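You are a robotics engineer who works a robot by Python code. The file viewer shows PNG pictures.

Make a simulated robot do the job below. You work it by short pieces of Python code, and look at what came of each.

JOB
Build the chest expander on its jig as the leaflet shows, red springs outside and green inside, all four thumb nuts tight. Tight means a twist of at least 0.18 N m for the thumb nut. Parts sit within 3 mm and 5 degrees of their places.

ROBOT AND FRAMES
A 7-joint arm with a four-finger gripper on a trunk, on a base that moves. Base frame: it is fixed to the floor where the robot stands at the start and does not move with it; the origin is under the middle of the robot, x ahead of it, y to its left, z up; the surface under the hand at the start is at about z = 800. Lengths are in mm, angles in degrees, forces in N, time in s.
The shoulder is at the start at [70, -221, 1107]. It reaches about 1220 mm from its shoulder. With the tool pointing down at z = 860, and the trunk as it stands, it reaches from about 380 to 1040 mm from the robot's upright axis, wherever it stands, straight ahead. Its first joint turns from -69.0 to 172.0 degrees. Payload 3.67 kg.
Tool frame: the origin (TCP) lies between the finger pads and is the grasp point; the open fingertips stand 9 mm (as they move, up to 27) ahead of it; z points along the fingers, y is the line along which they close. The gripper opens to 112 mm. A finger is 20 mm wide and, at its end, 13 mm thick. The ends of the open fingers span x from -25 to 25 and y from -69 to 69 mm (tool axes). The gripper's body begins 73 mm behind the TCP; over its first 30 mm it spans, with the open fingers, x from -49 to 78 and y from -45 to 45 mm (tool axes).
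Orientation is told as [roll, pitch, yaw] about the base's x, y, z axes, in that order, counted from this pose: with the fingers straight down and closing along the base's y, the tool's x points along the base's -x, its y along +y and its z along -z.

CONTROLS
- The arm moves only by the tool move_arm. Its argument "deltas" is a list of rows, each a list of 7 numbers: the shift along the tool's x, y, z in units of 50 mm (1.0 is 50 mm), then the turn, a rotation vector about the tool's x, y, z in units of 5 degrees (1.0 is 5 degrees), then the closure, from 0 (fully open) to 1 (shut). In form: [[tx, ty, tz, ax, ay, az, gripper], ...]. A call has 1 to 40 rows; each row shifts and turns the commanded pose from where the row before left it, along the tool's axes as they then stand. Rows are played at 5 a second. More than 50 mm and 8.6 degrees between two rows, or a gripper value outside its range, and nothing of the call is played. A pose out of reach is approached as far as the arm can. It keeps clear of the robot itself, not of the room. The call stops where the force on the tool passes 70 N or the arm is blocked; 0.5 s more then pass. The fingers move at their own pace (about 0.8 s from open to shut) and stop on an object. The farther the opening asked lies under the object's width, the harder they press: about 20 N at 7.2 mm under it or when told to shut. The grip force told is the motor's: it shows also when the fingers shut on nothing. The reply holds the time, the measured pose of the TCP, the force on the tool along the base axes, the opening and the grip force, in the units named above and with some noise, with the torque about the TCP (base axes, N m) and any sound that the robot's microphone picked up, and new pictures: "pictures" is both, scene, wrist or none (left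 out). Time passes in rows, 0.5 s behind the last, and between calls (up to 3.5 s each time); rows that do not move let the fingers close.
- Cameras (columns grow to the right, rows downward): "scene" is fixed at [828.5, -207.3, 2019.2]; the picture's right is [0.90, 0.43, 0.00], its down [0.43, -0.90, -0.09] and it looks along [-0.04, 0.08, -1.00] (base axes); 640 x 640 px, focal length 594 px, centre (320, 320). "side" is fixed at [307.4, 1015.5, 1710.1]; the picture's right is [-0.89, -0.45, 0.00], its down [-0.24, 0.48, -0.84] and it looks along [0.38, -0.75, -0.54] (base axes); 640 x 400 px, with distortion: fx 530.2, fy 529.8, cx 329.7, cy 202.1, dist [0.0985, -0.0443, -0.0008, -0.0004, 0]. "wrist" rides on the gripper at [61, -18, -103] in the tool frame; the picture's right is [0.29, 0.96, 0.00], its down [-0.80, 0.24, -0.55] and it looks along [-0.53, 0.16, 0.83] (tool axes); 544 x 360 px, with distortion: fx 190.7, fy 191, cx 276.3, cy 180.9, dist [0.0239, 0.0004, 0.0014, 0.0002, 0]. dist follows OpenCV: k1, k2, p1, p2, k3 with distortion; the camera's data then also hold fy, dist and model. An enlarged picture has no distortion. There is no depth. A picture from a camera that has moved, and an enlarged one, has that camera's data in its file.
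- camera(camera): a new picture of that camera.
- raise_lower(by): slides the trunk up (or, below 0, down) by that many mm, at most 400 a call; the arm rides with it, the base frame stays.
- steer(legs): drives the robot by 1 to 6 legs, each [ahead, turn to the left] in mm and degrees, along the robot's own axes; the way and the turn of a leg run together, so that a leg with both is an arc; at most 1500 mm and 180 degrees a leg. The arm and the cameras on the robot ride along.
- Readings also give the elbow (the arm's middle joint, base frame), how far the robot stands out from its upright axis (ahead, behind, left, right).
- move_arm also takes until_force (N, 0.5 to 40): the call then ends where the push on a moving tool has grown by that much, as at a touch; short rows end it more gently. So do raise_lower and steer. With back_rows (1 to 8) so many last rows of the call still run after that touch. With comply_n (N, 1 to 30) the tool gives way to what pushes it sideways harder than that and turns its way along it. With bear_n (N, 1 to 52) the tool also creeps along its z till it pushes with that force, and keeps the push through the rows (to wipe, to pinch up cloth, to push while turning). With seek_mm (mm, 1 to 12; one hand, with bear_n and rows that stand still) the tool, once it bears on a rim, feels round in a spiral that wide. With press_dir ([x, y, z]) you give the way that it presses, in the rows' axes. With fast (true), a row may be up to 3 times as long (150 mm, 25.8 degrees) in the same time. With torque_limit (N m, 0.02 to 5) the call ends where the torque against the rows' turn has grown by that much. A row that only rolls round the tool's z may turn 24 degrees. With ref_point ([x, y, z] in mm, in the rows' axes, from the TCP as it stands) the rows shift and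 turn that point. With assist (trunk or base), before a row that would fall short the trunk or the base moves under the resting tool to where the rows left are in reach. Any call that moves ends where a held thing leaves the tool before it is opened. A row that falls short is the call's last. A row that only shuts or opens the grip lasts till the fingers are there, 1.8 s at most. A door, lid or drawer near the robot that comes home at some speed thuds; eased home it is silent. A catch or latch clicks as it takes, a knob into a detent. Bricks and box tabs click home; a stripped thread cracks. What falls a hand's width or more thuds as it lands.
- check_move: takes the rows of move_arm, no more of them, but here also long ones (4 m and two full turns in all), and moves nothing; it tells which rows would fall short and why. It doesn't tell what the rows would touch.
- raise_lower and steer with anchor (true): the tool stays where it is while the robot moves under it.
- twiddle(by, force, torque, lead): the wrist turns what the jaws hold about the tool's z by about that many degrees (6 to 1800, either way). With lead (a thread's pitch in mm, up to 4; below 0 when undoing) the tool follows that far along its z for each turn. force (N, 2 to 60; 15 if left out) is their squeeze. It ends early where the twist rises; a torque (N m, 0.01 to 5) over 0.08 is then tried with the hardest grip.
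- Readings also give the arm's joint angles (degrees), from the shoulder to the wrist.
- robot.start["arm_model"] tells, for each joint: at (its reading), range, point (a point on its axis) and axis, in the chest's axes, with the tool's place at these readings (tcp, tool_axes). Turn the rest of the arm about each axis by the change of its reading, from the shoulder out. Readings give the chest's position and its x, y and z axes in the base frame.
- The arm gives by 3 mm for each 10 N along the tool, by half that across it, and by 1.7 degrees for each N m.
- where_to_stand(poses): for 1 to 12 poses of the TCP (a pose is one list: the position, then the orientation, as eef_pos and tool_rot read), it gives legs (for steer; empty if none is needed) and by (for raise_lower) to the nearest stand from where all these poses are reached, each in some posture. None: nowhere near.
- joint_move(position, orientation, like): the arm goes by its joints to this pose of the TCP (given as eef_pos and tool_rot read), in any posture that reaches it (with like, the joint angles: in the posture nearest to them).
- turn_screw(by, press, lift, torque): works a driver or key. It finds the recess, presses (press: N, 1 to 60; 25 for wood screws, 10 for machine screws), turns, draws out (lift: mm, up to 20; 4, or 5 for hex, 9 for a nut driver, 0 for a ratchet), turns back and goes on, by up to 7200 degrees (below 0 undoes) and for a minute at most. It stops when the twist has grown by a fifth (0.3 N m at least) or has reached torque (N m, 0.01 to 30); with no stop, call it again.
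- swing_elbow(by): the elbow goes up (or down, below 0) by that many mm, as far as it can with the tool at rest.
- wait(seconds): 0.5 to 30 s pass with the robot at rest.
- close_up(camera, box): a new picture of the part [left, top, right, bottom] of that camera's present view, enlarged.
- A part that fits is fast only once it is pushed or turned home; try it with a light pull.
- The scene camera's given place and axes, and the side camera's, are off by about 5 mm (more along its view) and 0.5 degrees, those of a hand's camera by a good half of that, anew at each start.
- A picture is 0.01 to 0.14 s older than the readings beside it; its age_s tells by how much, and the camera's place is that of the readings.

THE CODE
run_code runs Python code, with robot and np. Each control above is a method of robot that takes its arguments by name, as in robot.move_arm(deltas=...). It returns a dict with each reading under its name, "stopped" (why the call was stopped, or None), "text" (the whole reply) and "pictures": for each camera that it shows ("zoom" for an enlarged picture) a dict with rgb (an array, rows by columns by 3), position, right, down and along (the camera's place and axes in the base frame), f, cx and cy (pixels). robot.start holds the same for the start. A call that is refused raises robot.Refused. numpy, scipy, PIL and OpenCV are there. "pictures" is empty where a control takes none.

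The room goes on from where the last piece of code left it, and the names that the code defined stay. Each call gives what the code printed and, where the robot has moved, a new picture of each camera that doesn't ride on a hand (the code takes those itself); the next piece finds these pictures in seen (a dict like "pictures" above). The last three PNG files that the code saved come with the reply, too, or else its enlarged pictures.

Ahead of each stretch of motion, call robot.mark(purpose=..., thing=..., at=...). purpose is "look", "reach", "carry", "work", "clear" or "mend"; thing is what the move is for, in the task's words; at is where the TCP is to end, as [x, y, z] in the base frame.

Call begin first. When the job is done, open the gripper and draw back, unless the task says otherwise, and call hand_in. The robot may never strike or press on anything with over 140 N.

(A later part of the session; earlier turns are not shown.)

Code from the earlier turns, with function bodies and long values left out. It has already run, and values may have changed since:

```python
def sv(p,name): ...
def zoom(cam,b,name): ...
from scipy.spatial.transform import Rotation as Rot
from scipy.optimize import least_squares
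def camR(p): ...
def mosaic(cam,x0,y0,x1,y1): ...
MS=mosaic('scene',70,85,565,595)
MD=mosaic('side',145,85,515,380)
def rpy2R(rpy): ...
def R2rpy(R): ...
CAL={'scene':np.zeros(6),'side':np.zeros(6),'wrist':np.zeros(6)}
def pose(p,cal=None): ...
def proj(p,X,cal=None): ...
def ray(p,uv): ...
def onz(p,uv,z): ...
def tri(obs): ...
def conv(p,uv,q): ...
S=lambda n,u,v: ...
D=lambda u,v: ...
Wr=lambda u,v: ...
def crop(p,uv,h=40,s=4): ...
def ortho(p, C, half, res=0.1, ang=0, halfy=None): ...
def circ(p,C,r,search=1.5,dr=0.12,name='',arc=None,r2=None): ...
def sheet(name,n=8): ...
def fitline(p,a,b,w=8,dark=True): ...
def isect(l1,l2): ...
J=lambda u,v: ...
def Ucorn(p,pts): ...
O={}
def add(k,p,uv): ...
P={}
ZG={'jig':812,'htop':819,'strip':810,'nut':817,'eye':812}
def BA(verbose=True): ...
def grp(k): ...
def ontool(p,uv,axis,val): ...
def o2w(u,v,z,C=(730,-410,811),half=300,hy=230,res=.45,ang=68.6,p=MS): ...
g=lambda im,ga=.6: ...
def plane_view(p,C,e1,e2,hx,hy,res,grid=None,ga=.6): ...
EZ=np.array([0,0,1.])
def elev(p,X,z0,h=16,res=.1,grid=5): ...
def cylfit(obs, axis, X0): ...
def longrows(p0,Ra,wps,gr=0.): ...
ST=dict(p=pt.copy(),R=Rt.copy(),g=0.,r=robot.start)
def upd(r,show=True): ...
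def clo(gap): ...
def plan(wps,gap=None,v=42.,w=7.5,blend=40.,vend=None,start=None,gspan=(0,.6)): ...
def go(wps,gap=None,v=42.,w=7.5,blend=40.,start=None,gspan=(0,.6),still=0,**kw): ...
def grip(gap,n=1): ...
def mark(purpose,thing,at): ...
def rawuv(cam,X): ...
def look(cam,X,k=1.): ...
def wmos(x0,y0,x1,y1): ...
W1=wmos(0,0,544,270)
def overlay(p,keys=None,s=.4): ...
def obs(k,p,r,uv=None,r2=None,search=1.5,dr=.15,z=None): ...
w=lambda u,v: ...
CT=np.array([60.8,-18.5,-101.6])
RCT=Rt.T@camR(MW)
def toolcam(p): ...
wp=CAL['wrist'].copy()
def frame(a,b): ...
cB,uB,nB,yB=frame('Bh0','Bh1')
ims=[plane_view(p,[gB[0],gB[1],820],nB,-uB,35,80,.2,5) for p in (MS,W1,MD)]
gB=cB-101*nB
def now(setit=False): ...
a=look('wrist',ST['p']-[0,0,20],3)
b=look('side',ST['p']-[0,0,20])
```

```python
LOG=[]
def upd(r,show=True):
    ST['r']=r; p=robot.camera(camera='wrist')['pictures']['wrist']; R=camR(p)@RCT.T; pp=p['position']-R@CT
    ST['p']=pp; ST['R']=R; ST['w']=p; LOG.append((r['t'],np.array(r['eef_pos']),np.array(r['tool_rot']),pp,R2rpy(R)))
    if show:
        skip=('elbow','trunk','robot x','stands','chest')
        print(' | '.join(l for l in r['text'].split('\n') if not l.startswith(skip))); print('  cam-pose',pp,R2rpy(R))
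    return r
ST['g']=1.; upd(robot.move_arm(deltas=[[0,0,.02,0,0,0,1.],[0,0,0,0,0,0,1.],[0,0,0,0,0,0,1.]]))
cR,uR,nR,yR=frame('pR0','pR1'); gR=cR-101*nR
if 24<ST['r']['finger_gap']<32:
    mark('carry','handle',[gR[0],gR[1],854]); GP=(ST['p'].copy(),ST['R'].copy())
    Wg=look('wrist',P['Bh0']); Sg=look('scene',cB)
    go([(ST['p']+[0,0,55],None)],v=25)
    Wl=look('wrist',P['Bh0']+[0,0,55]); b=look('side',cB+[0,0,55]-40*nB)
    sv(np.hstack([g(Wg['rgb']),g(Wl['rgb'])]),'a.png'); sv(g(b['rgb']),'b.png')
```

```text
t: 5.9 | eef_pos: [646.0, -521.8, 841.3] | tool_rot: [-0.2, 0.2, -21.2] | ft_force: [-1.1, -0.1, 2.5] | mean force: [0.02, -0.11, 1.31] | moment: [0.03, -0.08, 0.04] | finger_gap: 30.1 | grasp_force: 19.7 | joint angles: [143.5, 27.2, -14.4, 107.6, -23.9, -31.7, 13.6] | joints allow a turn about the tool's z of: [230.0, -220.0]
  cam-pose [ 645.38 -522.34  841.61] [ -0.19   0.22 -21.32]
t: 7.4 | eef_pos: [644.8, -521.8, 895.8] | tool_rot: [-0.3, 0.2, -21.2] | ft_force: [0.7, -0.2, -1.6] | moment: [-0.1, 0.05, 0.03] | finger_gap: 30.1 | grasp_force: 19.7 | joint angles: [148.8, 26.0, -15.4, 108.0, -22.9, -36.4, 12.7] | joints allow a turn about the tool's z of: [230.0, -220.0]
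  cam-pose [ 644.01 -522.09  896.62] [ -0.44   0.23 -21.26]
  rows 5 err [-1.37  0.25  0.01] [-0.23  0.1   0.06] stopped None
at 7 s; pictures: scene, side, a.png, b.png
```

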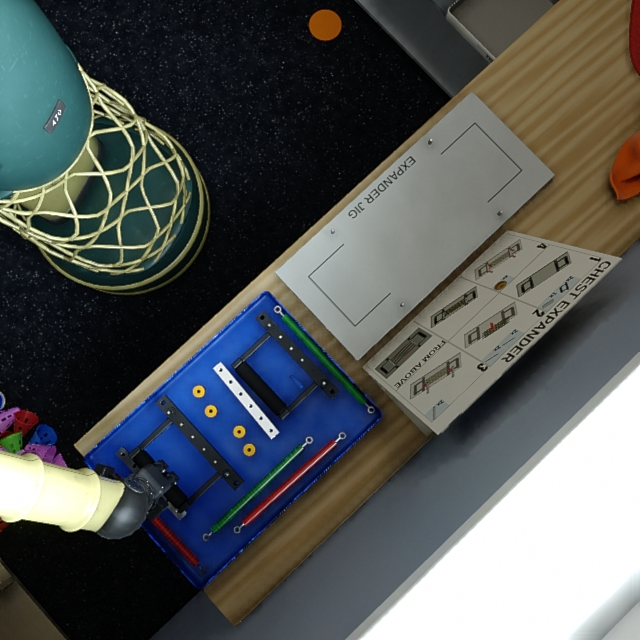

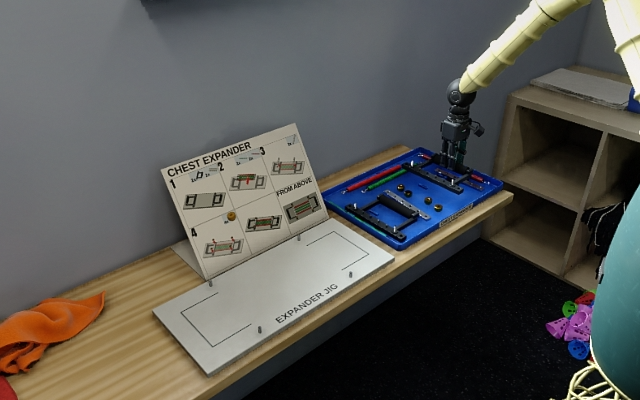

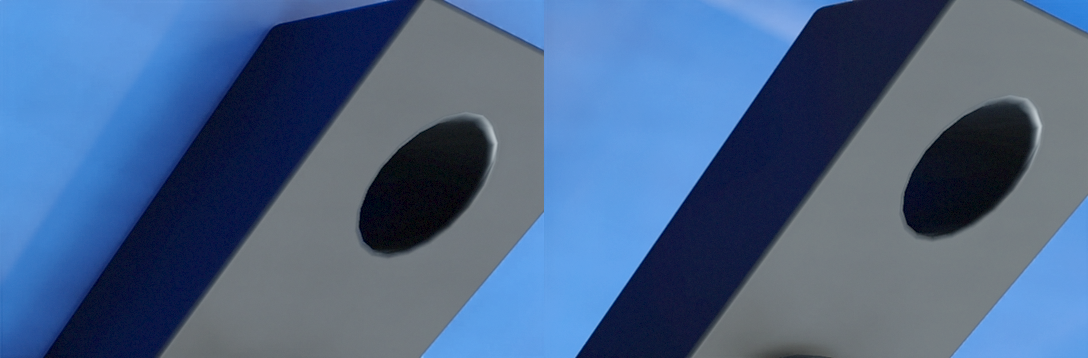

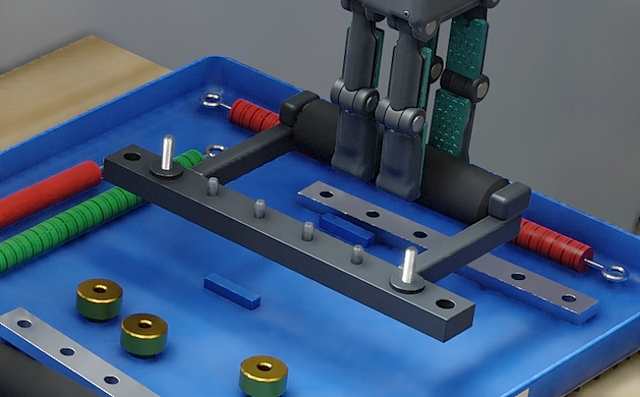

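```python
def rel(dp=(0,0,0),drot=(0,0,0),about=None):
    Q=Rot.from_rotvec(np.radians(drot)).as_matrix(); c=ST['p'] if about is None else np.asarray(about)
    return (c+Q@(ST['p']-c)+np.asarray(dp),Q@ST['R'])
ST['p']=(ST['p']+np.array(ST['r']['eef_pos']))/2
d=cR-cB; d[2]=0
T=GP[0]+d; T[2]=876
go([(ST['p']+d*.3+[0,0,18],None),(T+[0,0,30],None),(T,Rot.from_euler('z',yR-yB,degrees=True).as_matrix()@GP[1])],blend=50)
def feat(p,X,r,name='',**kw):
    q,Xo,rr=circ(p,X,r,name=name,**kw); return (p,q)
def handle_meas(c,u,ztop,search=3):
    out=[];ims=[]
    for t in (-104.15,104.15):
        X=np.r_[(c+t*u)[:2],ztop]; a=look('scene',X); b=look('side',X); ims.append(np.vstack([g(a['rgb']),g(b['rgb'])]))
        fa=feat(a,X,4.8,'h',search=search,dr=.08); X=onz(*fa,ztop); fb=feat(b,X,4.75,'h',search=search,dr=.08)
        Xt,e=tri([fa,fb]); out.append(onz(*fa,Xt[2])); print(out[-1],e)
    sv(np.hstack(ims),'b.png'); sheet('a.png'); return out
h=handle_meas(cR,uR,876-23.8)
print(h[0]-P['pR0'],h[1]-P['pR1'])
```

```text
t: 10.6 | eef_pos: [788.7, -66.8, 878.3] | tool_rot: [0.1, 0.2, -21.3] | ft_force: [1.4, 0.5, -1.0] | moment: [-0.07, 0.0, 0.02] | finger_gap: 30.1 | grasp_force: 19.4 | joint angles: [134.2, -5.5, 11.7, 94.1, -6.8, -40.3, 38.5] | joints allow a turn about the tool's z of: [60.0, -250.0]
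  cam-pose [788.69 -66.91 878.84] [  0.11   0.27 -21.22]
  rows 14 err [-0.94  0.35  2.84] [ 0.3  -0.06  0.16] stopped None
[727.88  64.61 854.78] [0.07, 0.07]
[921.99 -10.73 854.76] [0.08, 0.08]
[-0.93 -0.41 20.91] [-0.92 -0.07 20.9 ]
at 11 s; pictures: scene, side, b.png, a.png
```

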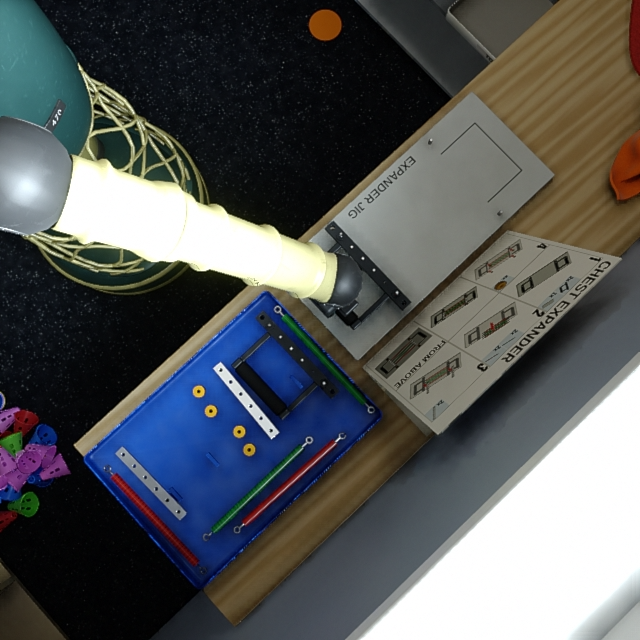

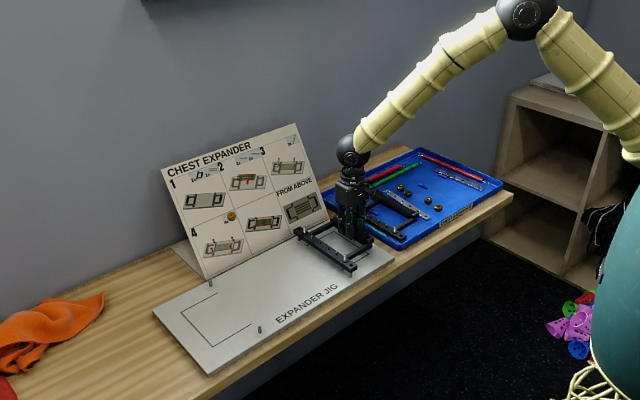

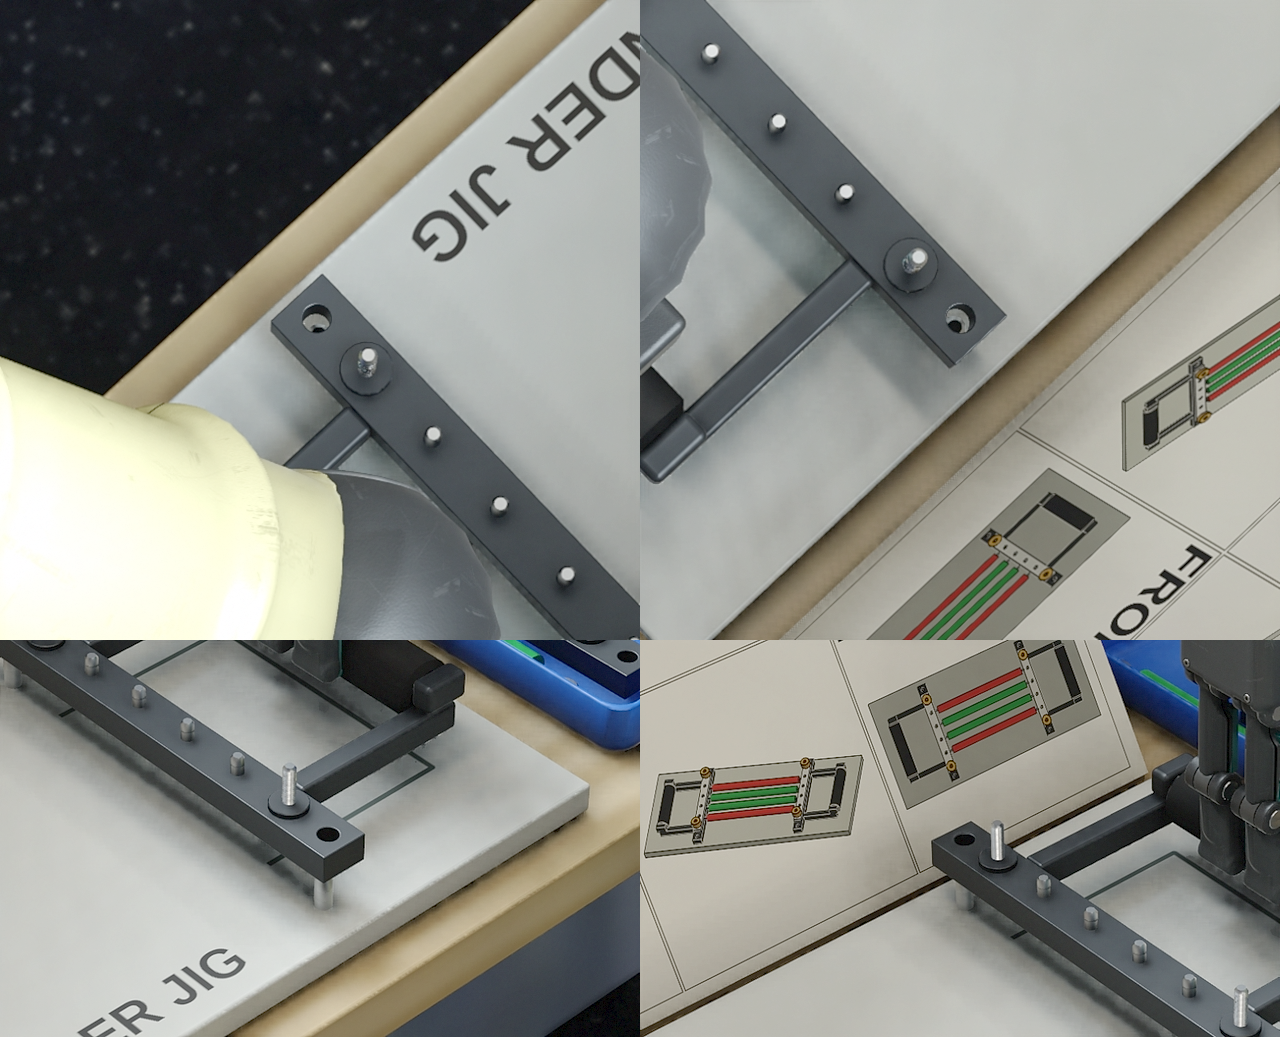

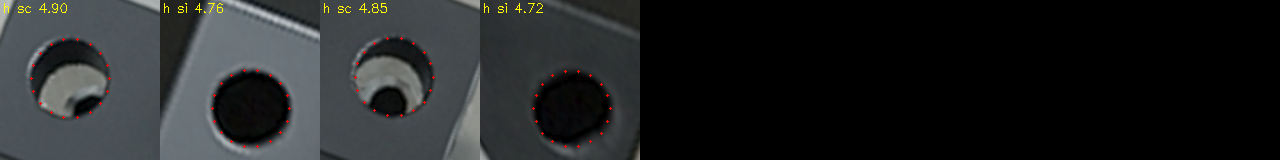

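```python
go([rel([.9,.25,-5]),rel([.9,.25,-25.5])],v=5,blend=2,until_force=6)
h=handle_meas(cR,uR,ST['p'][2]-23.8)
print(h[0]-P['pR0'],h[1]-P['pR1'])
```

```text
t: 12.8 | eef_pos: [791.1, -66.9, 854.3] | tool_rot: [0.1, 0.1, -21.2] | ft_force: [-0.7, -0.2, -1.7] | moment: [-0.08, 0.05, -0.01] | finger_gap: 30.1 | grasp_force: 20.1 | joint angles: [132.2, -5.9, 11.3, 93.6, -6.8, -38.8, 38.5] | joints allow a turn about the tool's z of: [60.0, -250.0] | stopped in row 8: the force on the tool changed by as much as was asked; the commanded pose now lies on the row's line, as far along as the tool got
  cam-pose [790.04 -66.22 855.42] [  0.05   0.28 -21.24]
  rows 8 err [0.45 0.44 2.07] [-0.05  0.03 -0.03] stopped stopped in row 8: the force on the tool changed by as much as was asked; the commanded pose now lies on the row's line, as far along as the tool got
[729.69  64.79 831.53] [0.01, 0.01]
[923.8  -10.59 832.46] [0.11, 0.11]
[ 0.88 -0.22 -2.33] [ 0.89  0.08 -1.4 ]
at 13 s; pictures: scene, side, b.png, a.png
```

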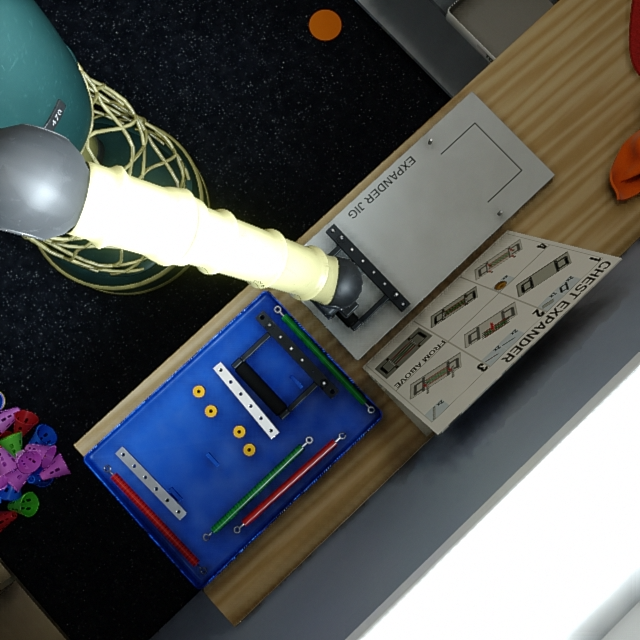

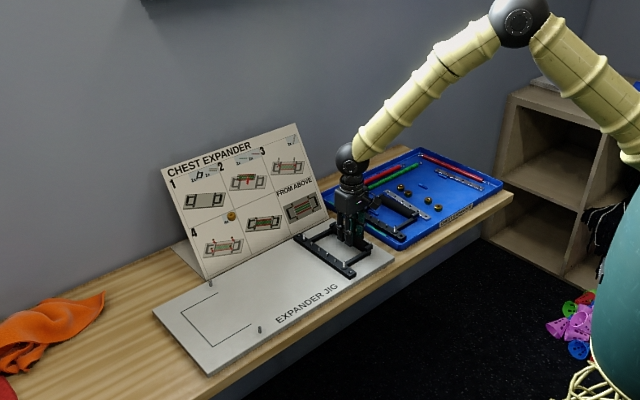

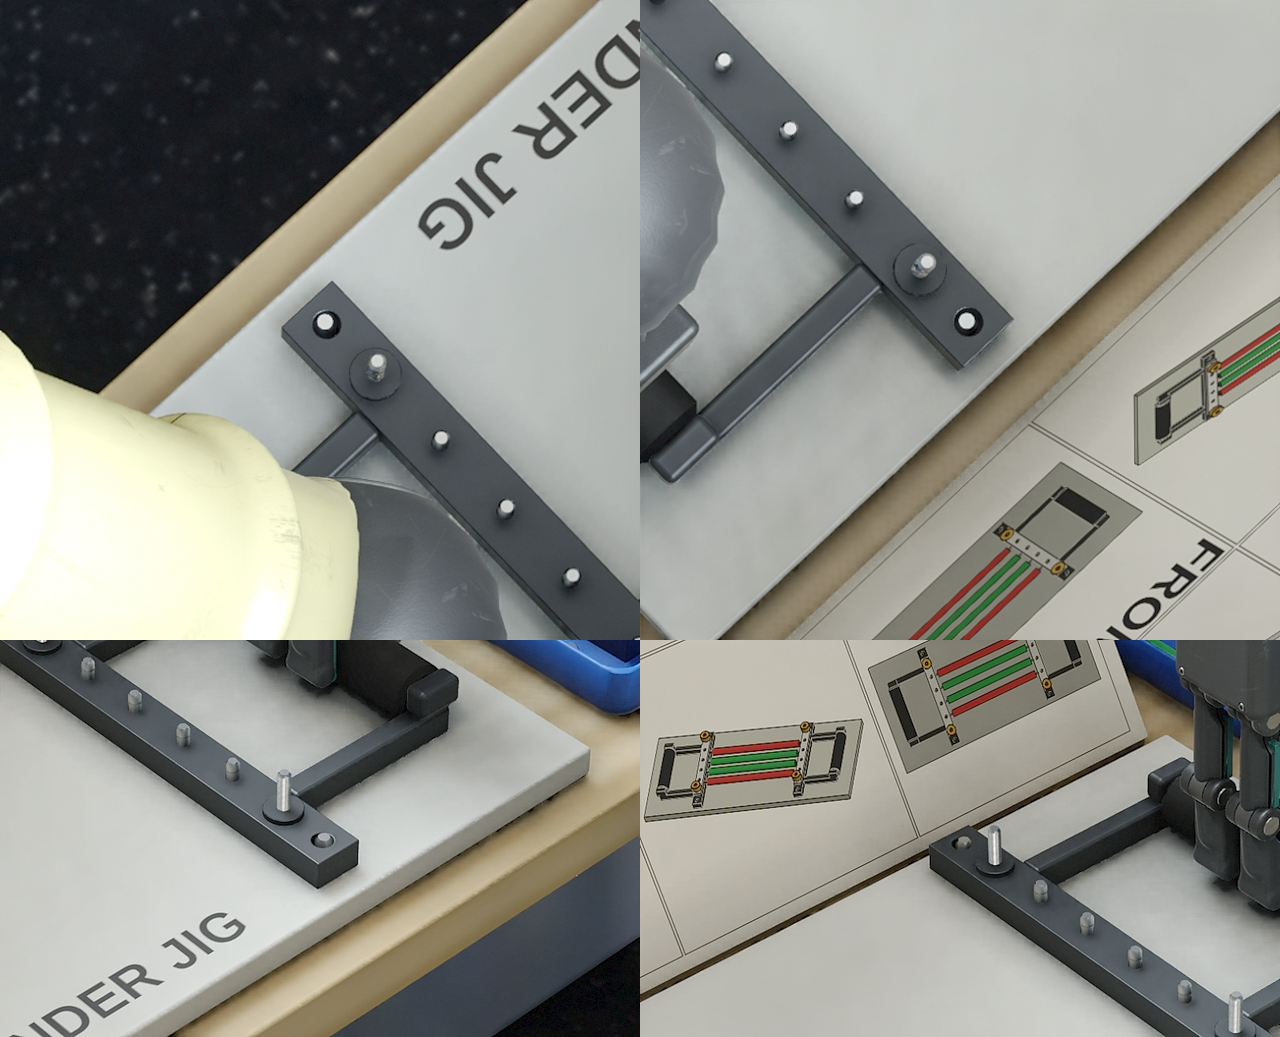

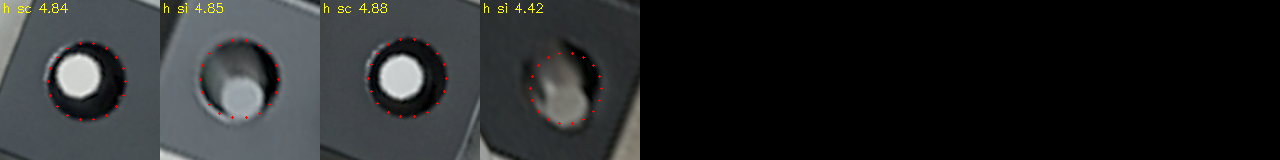

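```python
def upd(r,show=True):
    ST['r']=r; p=robot.camera(camera='wrist')['pictures']['wrist']; R=camR(p)@RCT.T; pp=p['position']-R@CT
    ST['p']=(pp+np.array(r['eef_pos']))/2; ST['R']=Rot.from_matrix([R,rpy2R(r['tool_rot'])]).mean().as_matrix(); ST['w']=p; LOG.append((r['t'],np.array(r['eef_pos']),np.array(r['tool_rot']),pp,R2rpy(R)))
    if show:
        skip=('elbow','trunk','robot x','stands','chest')
        print(' | '.join(l for l in r['text'].split('\n') if not l.startswith(skip))); print('  cam-pose',pp,R2rpy(R))
    return r
def rotv(axis,deg): return Rot.from_rotvec(np.asarray(axis,float)*np.radians(deg)).as_matrix()
mark('clear','handle',ST['p']+[0,0,45])
ST['g']=clo(37); upd(robot.move_arm(deltas=[[0,0,.016,0,0,0,1.],[0,0,0,0,0,0,ST['g']]]))
cA,uA,nA,yA=frame('Ah0','Ah1'); gA=cA-101*nA; gA[2]=819.5
RA=rotv(uA,-14)@rpy2R([0,0,yA]); print(RA[:,2],RA[:,2]@nA)
TA=gA-22*RA[:,2]
mark('reach','handle',TA)
go([(ST['p']+[0,0,55],None),(TA-RA[:,2]*65,RA),(TA-RA[:,2]*28,RA)],blend=22,still=1)
W2=wmos(130,0,544,230)
sv(overlay(W2),'a.png')
b=look('side',gA+[0,0,10]); sv(g(b['rgb']),'b.png')
```

```text
t: 13.9 | eef_pos: [790.4, -65.5, 854.0] | tool_rot: [0.1, 0.1, -21.2] | ft_force: [-0.1, 0.0, 0.1] | moment: [0.0, -0.02, -0.01] | finger_gap: 36.3 | grasp_force: 0.0 | joint angles: [132.2, -5.9, 11.3, 93.6, -6.8, -38.8, 38.5] | joints allow a turn about the tool's z of: [60.0, -250.0]
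  cam-pose [790.11 -65.7  854.9 ] [  0.05   0.3  -21.24]
[-0.09 -0.23 -0.97] -0.24192189559966773
t: 16.0 | eef_pos: [740.5, -279.9, 867.0] | tool_rot: [-13.7, -0.1, -21.2] | ft_force: [0.2, -0.3, 0.6] | moment: [0.02, -0.04, -0.02] | finger_gap: 36.3 | grasp_force: 0.1 | joint angles: [136.1, -1.6, -2.3, 101.5, -15.8, -40.5, 33.1] | joints allow a turn about the tool's z of: [80.0, -240.0]
  cam-pose [ 740.97 -277.84  868.65] [-13.84  -0.02 -21.12]
  rows 10 err [-0.3  -0.64 -0.19] [ 0.19 -0.14 -0.27] stopped None
at 16 s; pictures: scene, side, a.png, b.png
```

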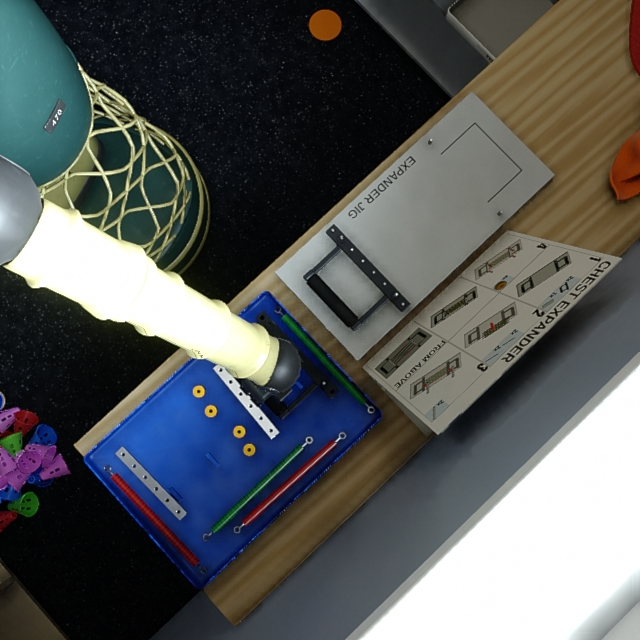

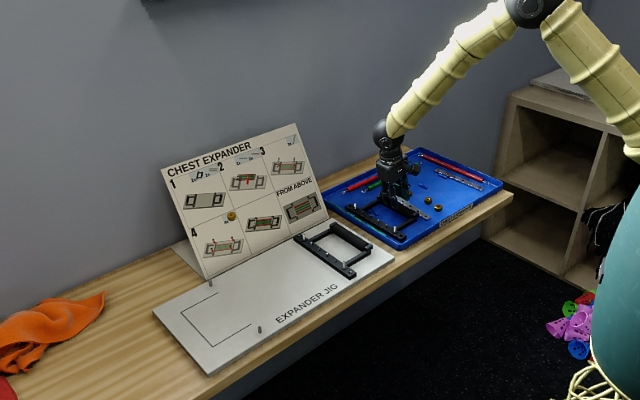

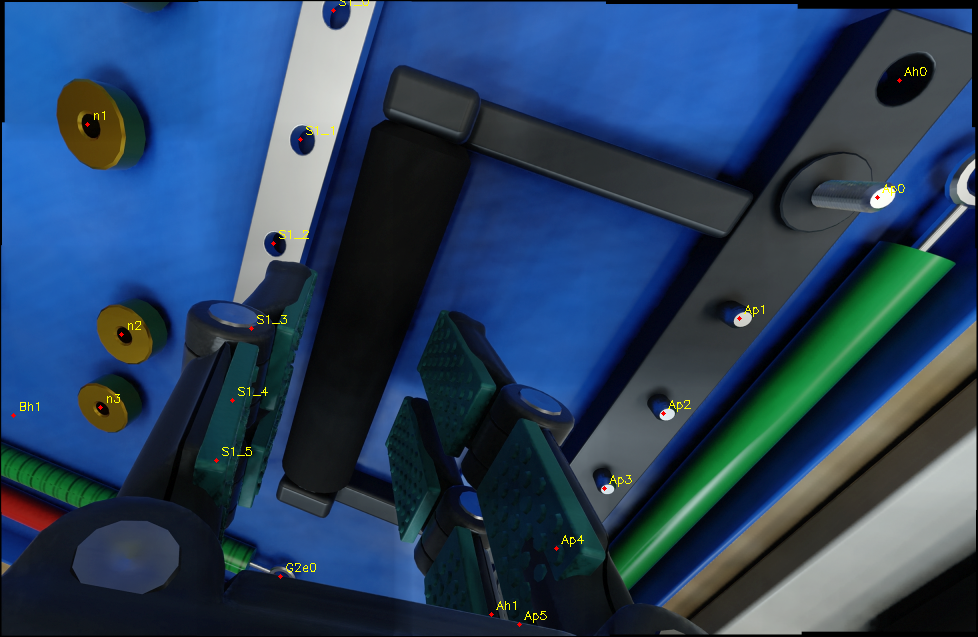

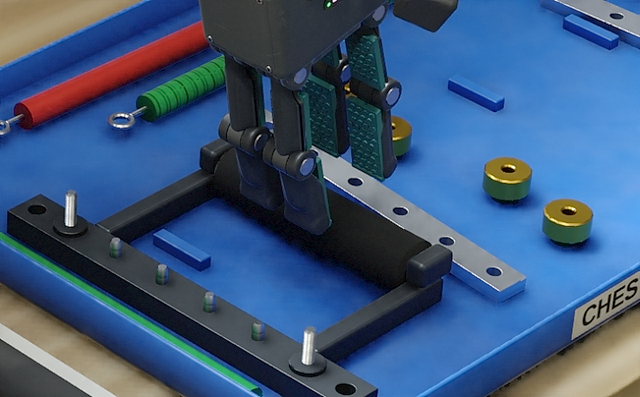

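```python
import inspect
def locate(p,keys=None,setit=True):
    ps=p if isinstance(p,list) else [p]
    ob=[(k,q,uv) for k in (keys or O) for q,uv in O[k] if any(q is z for z in ps)]
    def f(x): return np.concatenate([(proj(q,P[k],{'wrist':CAL['wrist']+x})-uv)/1.0 for k,q,uv in ob]+[x/[1,1,1,.07,.07,.07]])
    s=least_squares(f,np.zeros(6),loss='soft_l1',f_scale=2); o,R=pose(ps[0],{'wrist':CAL['wrist']+s.x})
    oc,Rc=pose(dict(cam='wrist',position=CT,_R=RCT)); Rtool=R@Rc.T; ptool=o-Rtool@oc
    print('located',ptool,R2rpy(Rtool),'vs state',ptool-ST['p'],'maxres',abs(s.fun[:-6]).max().round(1))
    if setit: ST['p'],ST['R']=ptool,Rtool
    return ptool,Rtool
for k,r_ in dict(Ah0=4.8,Ap0=2.1,Ap1=2.1,Ap2=2.1,Ap3=2.1,S1_1=3.8,S1_2=3.8).items(): obs(k,W2,r_,search=2)
obs('n3',MS,11.5,dr=.04)
for k in ('n1','n2','n3'): obs(k,W2,11.5,dr=.04,search=2)
sheet('a.png'); locate(W2)
print(np.array([np.r_[l[3]-l[1],l[4]-l[2]] for l in LOG]))
```

```text
located [ 740.68 -278.67  868.27] [-13.81  -0.02 -21.18] vs state [-0.05  0.2   0.44] maxres 0.7
[[-0.62 -0.54  0.31  0.01  0.02 -0.12]
 [-0.79 -0.29  0.82 -0.14  0.03 -0.06]
 [-0.01 -0.11  0.54  0.01  0.07  0.08]
 [-1.06  0.68  1.12 -0.05  0.18 -0.04]
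 [-0.29 -0.2   0.9  -0.05  0.2  -0.04]
 [ 0.47  2.06  1.65 -0.14  0.08  0.08]]
at 16 s; pictures: a.png
```

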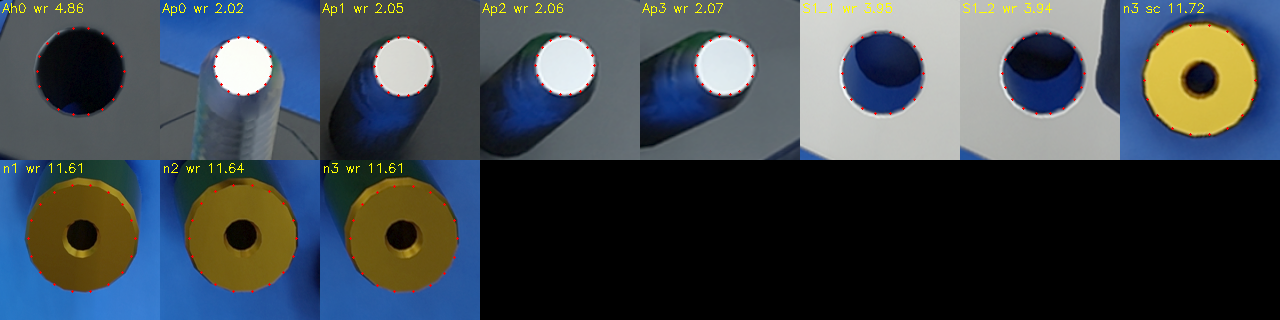

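```python
def upd(r,show=True):
    ST['r']=r; p=robot.camera(camera='wrist')['pictures']['wrist']; R=camR(p)@RCT.T; pp=p['position']-R@CT
    LOG.append((r['t'],np.array(r['eef_pos']),np.array(r['tool_rot']),pp,R2rpy(R)))
    off=np.mean([rpy2R(l[2]).T@(l[3]-l[1]) for l in LOG],0); ro=Rot.from_matrix([rpy2R(l[2]).T@rpy2R(l[4]) for l in LOG]).mean().as_matrix()
    ST['p']=(pp+np.array(r['eef_pos'])+R@off)/2; ST['R']=Rot.from_matrix([R,rpy2R(r['tool_rot'])@ro]).mean().as_matrix(); ST['w']=p
    if show:
        skip=('elbow','trunk','robot x','stands','chest')
        print(' | '.join(l for l in r['text'].split('\n') if not l.startswith(skip))); print('  state',ST['p'],R2rpy(ST['R']))
    return r
r=go([(TA,RA)],v=5,until_force=5)
if not r['stopped']:
    grip(0,2)
    if 26<ST['r']['finger_gap']<32:
        GP=(ST['p'].copy(),ST['R'].copy()); cL,uL,nL,yL=frame('pL0','pL1')
        Q=rotv(EZ,180+yL-yA); TL=cL+Q@(GP[0]-cA); TL[2]=GP[0][2]+12.7; RL=Q@GP[1]
        mark('carry','handle',TL)
        go([rel([0,0,70])],v=25)
b=look('side',ST['p']+40*nA-[0,0,30]); sv(g(b['rgb']),'b.png')
```

```text
t: 18.1 | eef_pos: [739.2, -285.5, 840.3] | tool_rot: [-13.8, -0.1, -20.7] | ft_force: [0.5, -0.4, 0.7] | moment: [0.01, -0.01, 0.01] | finger_gap: 36.3 | grasp_force: 0.1 | joint angles: [133.8, -1.6, -2.9, 101.7, -16.2, -37.9, 32.9] | joints allow a turn about the tool's z of: [90.0, -240.0]
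  state [ 738.63 -284.42  841.09] [-13.87  -0.03 -20.65]
  rows 8 err [0.   0.14 0.24] [ 0.11 -0.08  0.24] stopped None
t: 18.8 | eef_pos: [739.4, -285.8, 840.1] | tool_rot: [-13.8, -0.1, -20.7] | ft_force: [-1.4, 0.1, 1.7] | mean force: [-0.29, 0.09, 0.31] | moment: [0.04, 0.37, 0.01] | finger_gap: 29.9 | grasp_force: 20.3 | joint angles: [133.8, -1.5, -3.0, 101.7, -16.1, -37.9, 32.9] | joints allow a turn about the tool's z of: [90.0, -240.0]
  state [ 738.79 -284.66  840.81] [-13.87  -0.03 -20.65]
t: 20.2 | eef_pos: [738.7, -284.0, 910.1] | tool_rot: [-13.8, -0.1, -20.7] | ft_force: [-0.3, 0.0, -1.0] | moment: [0.05, -0.01, -0.02] | finger_gap: 0.0 | grasp_force: 16.9 | joint angles: [139.8, -1.2, -2.5, 102.1, -15.3, -43.4, 31.2] | joints allow a turn about the tool's z of: [70.0, -240.0] | stopped in row 5: the held thing left the tool; the commanded pose is now the measured one
  state [ 737.64 -282.67  911.18] [-13.84  -0.04 -20.68]
  rows 5 err [-1.14  1.99  0.38] [ 0.03 -0.02 -0.02] stopped stopped in row 5: the held thing left the tool; the commanded pose is now the measured one
at 20 s; pictures: scene, side, b.png
```

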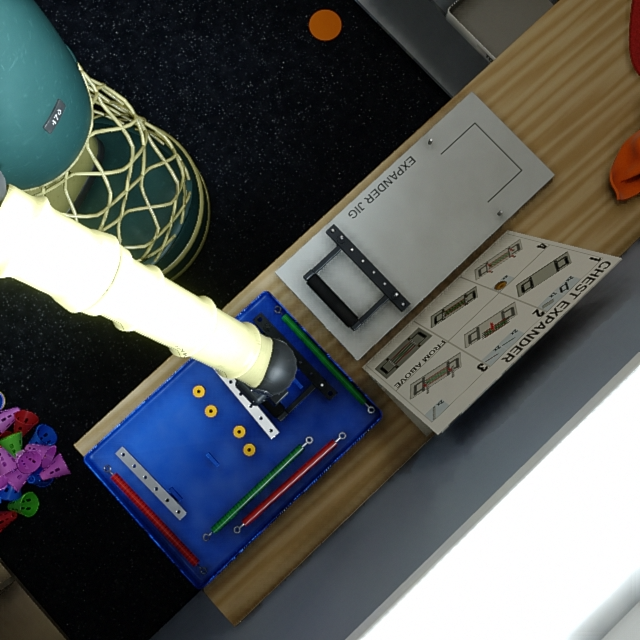

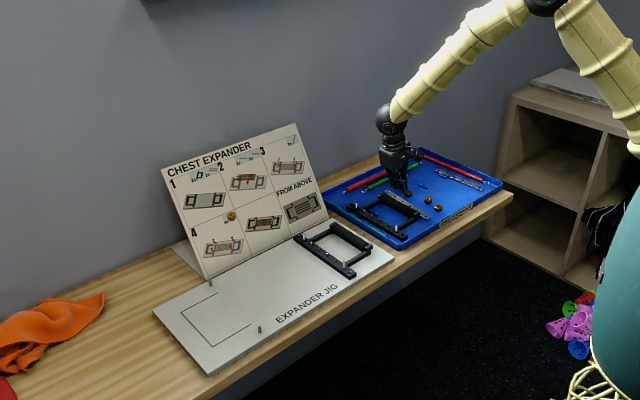

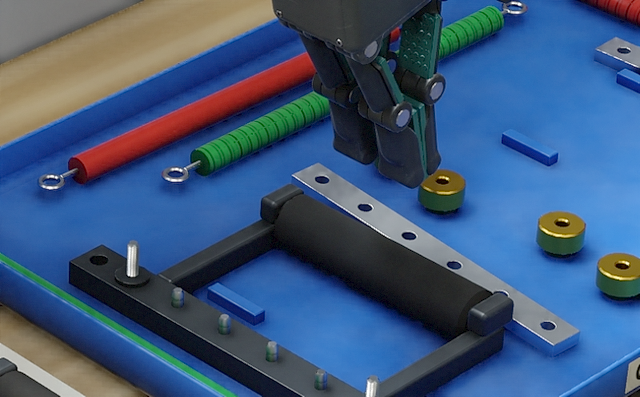

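```python
W3=wmos(100,0,544,260); sv(overlay(W3),'a.png')
a=look('scene',gA+40*nA,1.6); sv(overlay(a,s=1.5),'b.png')
print(ST['r']['text'])
```

```text
t: 20.2
eef_pos: [738.7, -284.0, 910.1]
tool_rot: [-13.8, -0.1, -20.7]
ft_force: [-0.3, 0.0, -1.0]
moment: [0.05, -0.01, -0.02]
finger_gap: 0.0
grasp_force: 16.9
joint angles: [139.8, -1.2, -2.5, 102.1, -15.3, -43.4, 31.2]
elbow: [434.4, -211.3, 1481.7]
joints allow a turn about the tool's z of: [70.0, -240.0]
trunk travel left (down, up): [-556.0, 284.0]
robot x, y, heading: [-0.8, 1.7, 0.2]
stands out: [819.0, 280.0, 300.0, 313.0]
chest position: [-0.4, -0.3, 1108.2]
chest axes: [[1.0, 0.0, 0.0001], [0.0, 1.0, 0.0002], [-0.0001, -0.0002, 1.0]]
stopped in row 5: the held thing left the tool; the commanded pose is now the measured one
at 20 s; pictures: a.png, b.png
```

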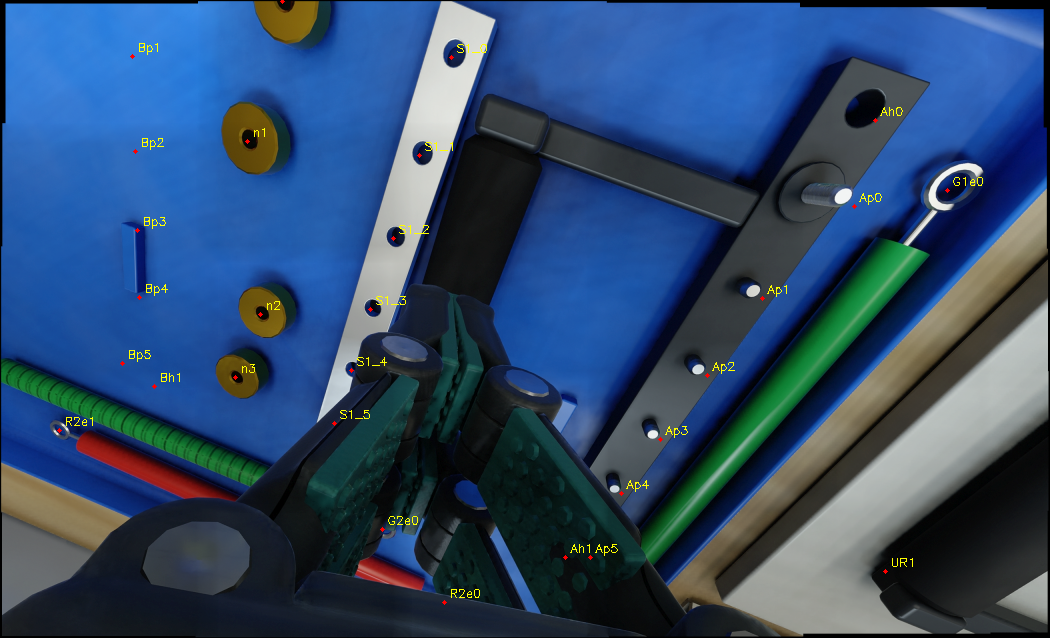

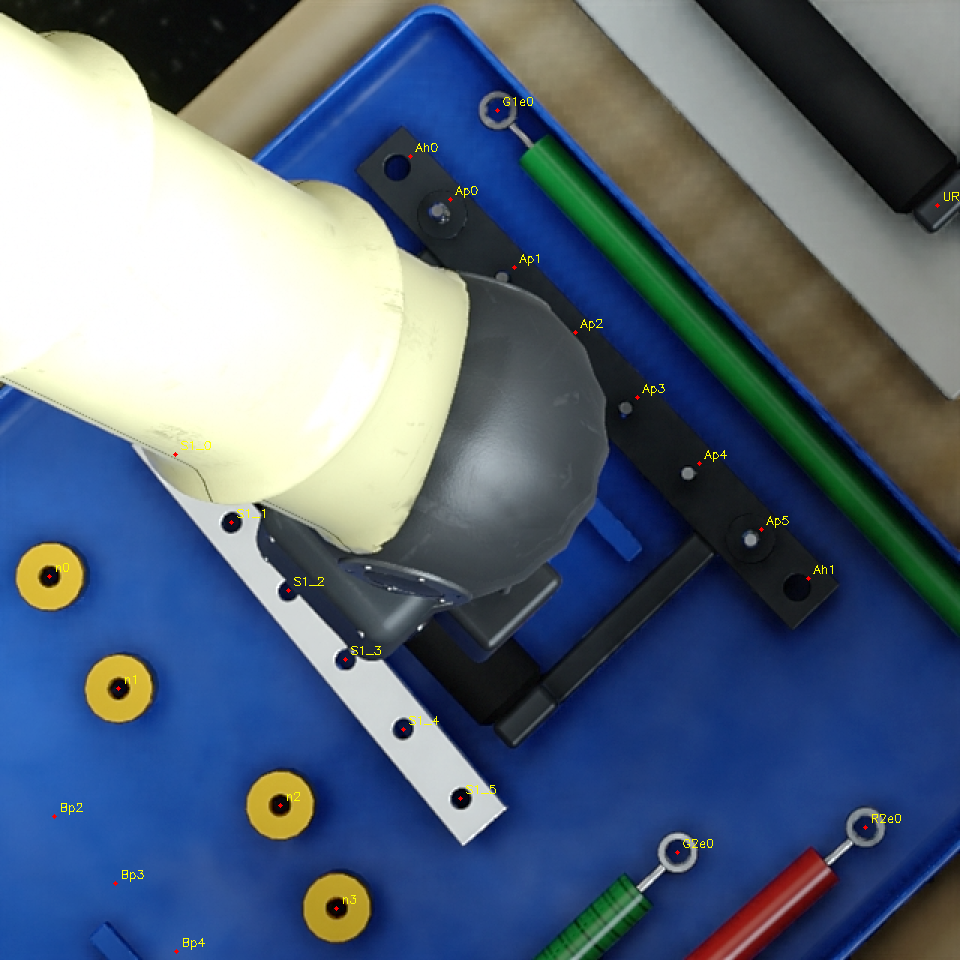

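```python
a=look('scene',cA-20*uA); a2=look('scene',P['Ah1'])
P['A2h0']=onz(*feat(a,P['Ah0']-5.5*nA,4.8,'h0',search=2),ZG['htop']); P['A2h1']=onz(*feat(a2,P['Ah1']-5*nA,4.8,'h1',search=2),ZG['htop'])
sheet('a.png'); cA,uA,nA,yA=frame('A2h0','A2h1'); print(cA,yA,np.linalg.norm(P['A2h0']-P['A2h1']))
assert abs(np.linalg.norm(P['A2h0']-P['A2h1'])-208.3)<.6
TA=np.r_[cA[:2],833.]; mark('mend','handle',TA)
go([(TA+[0,0,55],[0,0,yA]),(TA+[0,0,22],None)],gap=30,v=30,blend=25,still=1)
W4=wmos(150,0,420,200); sv(overlay(W4,s=.5),'b.png')
ims=[plane_view(W4,cA,nA,-uA,50,80,.2,5)]
sv(np.hstack(ims),'c.png')
```

```text
[ 770.53 -200.41  817.8 ] -20.579427829709854 208.33050628785955
t: 21.7 | eef_pos: [770.3, -202.1, 853.6] | tool_rot: [0.1, 0.0, -20.6] | ft_force: [-0.5, 0.4, -0.7] | moment: [0.02, 0.03, -0.02] | finger_gap: 30.0 | grasp_force: 0.1 | joint angles: [134.5, 3.0, 5.0, 99.7, -10.0, -35.2, 30.2] | joints allow a turn about the tool's z of: [120.0, -240.0]
  state [ 770.31 -201.92  853.99] [  0.02  -0.01 -20.62]
  rows 7 err [-0.23 -1.51 -1.01] [ 0.02 -0.01 -0.04] stopped None
at 22 s; pictures: scene, side, a.png, b.png, c.png
```

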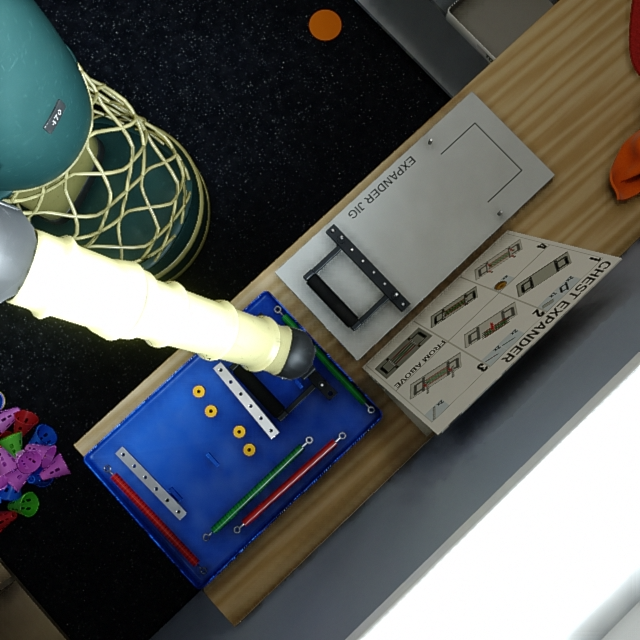

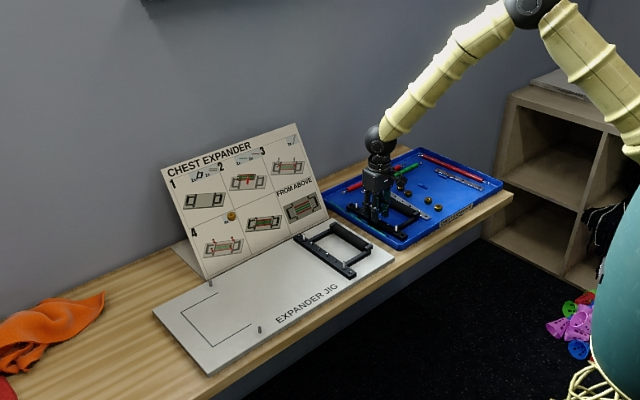

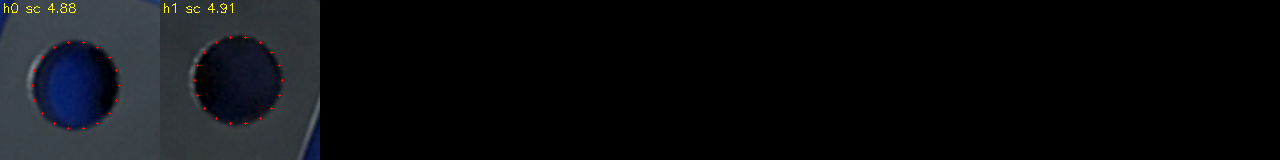

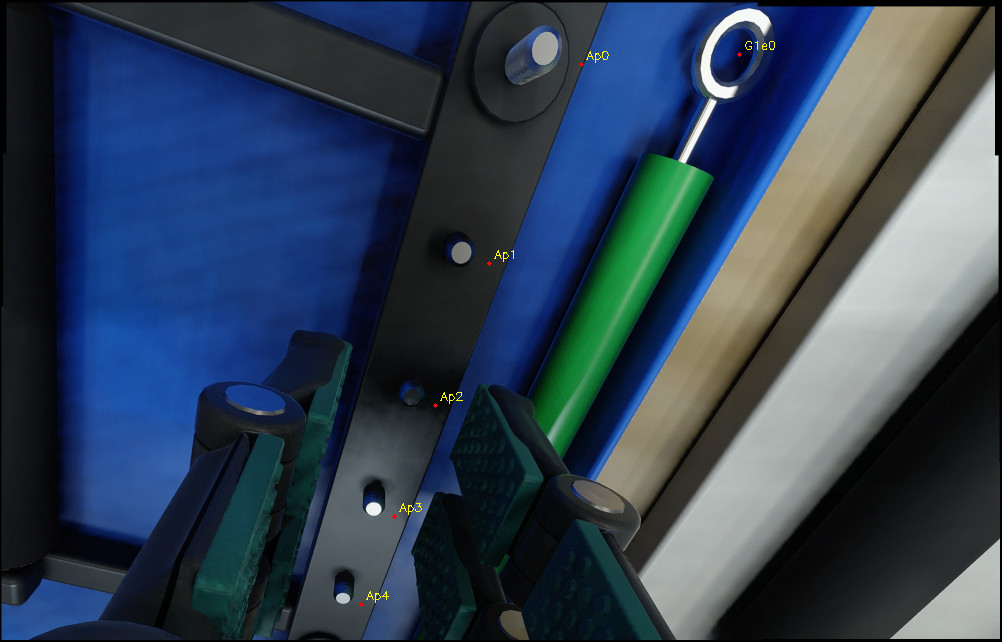

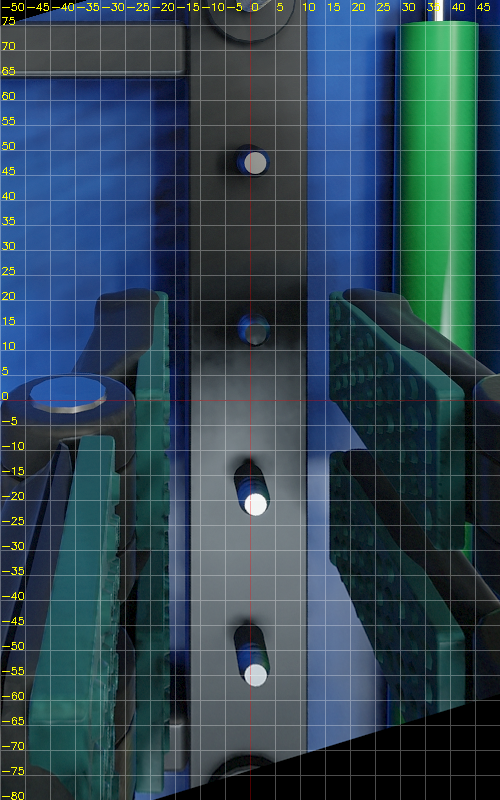

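```python
go([(TA+[0,-.3,14],None),(TA+[0,-.3,-6],None)],v=3,blend=3,until_force=3)
W5=wmos(150,0,420,200); 
for i,t in enumerate((-80,-48,-16,16,48,80)): P[f'A2p{i}']=np.r_[(cA+t*uA*1.0015)[:2],ZG['stud'] if i in(0,5) else ZG['peg']]
for k in ('A2p1','A2p2','A2p3','A2p4'): obs(k,W5,2.1)
sheet('a.png'); locate(W5); sv(overlay(W5,s=.5),'b.png')
b=look('side',cA); sv(g(b['rgb']),'c.png')
```

```text
t: 24.2 | eef_pos: [772.4, -199.6, 831.7] | tool_rot: [0.0, 0.0, -20.6] | ft_force: [-0.8, 0.2, 1.7] | moment: [-0.03, 0.05, 0.0] | finger_gap: 30.0 | grasp_force: 0.1 | joint angles: [132.6, 2.7, 4.9, 99.4, -9.9, -33.6, 30.3] | joints allow a turn about the tool's z of: [120.0, -240.0] | stopped in row 10: the force on the tool changed by as much as was asked; the commanded pose now lies on the row's line, as far along as the tool got
  state [ 771.64 -199.04  832.44] [ -0.02  -0.08 -20.66]
  rows 11 err [1.11 1.67 5.44] [-0.07 -0.06 -0.04] stopped stopped in row 10: the force on the tool changed by as much as was asked; the commanded pose now lies on the row's line, as far along as the tool got
located [ 771.19 -200.62  832.64] [ -0.01  -0.24 -20.63] vs state [-0.45 -1.57  0.2 ] maxres 33.4
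at 24 s; pictures: scene, side, a.png, b.png, c.png
```

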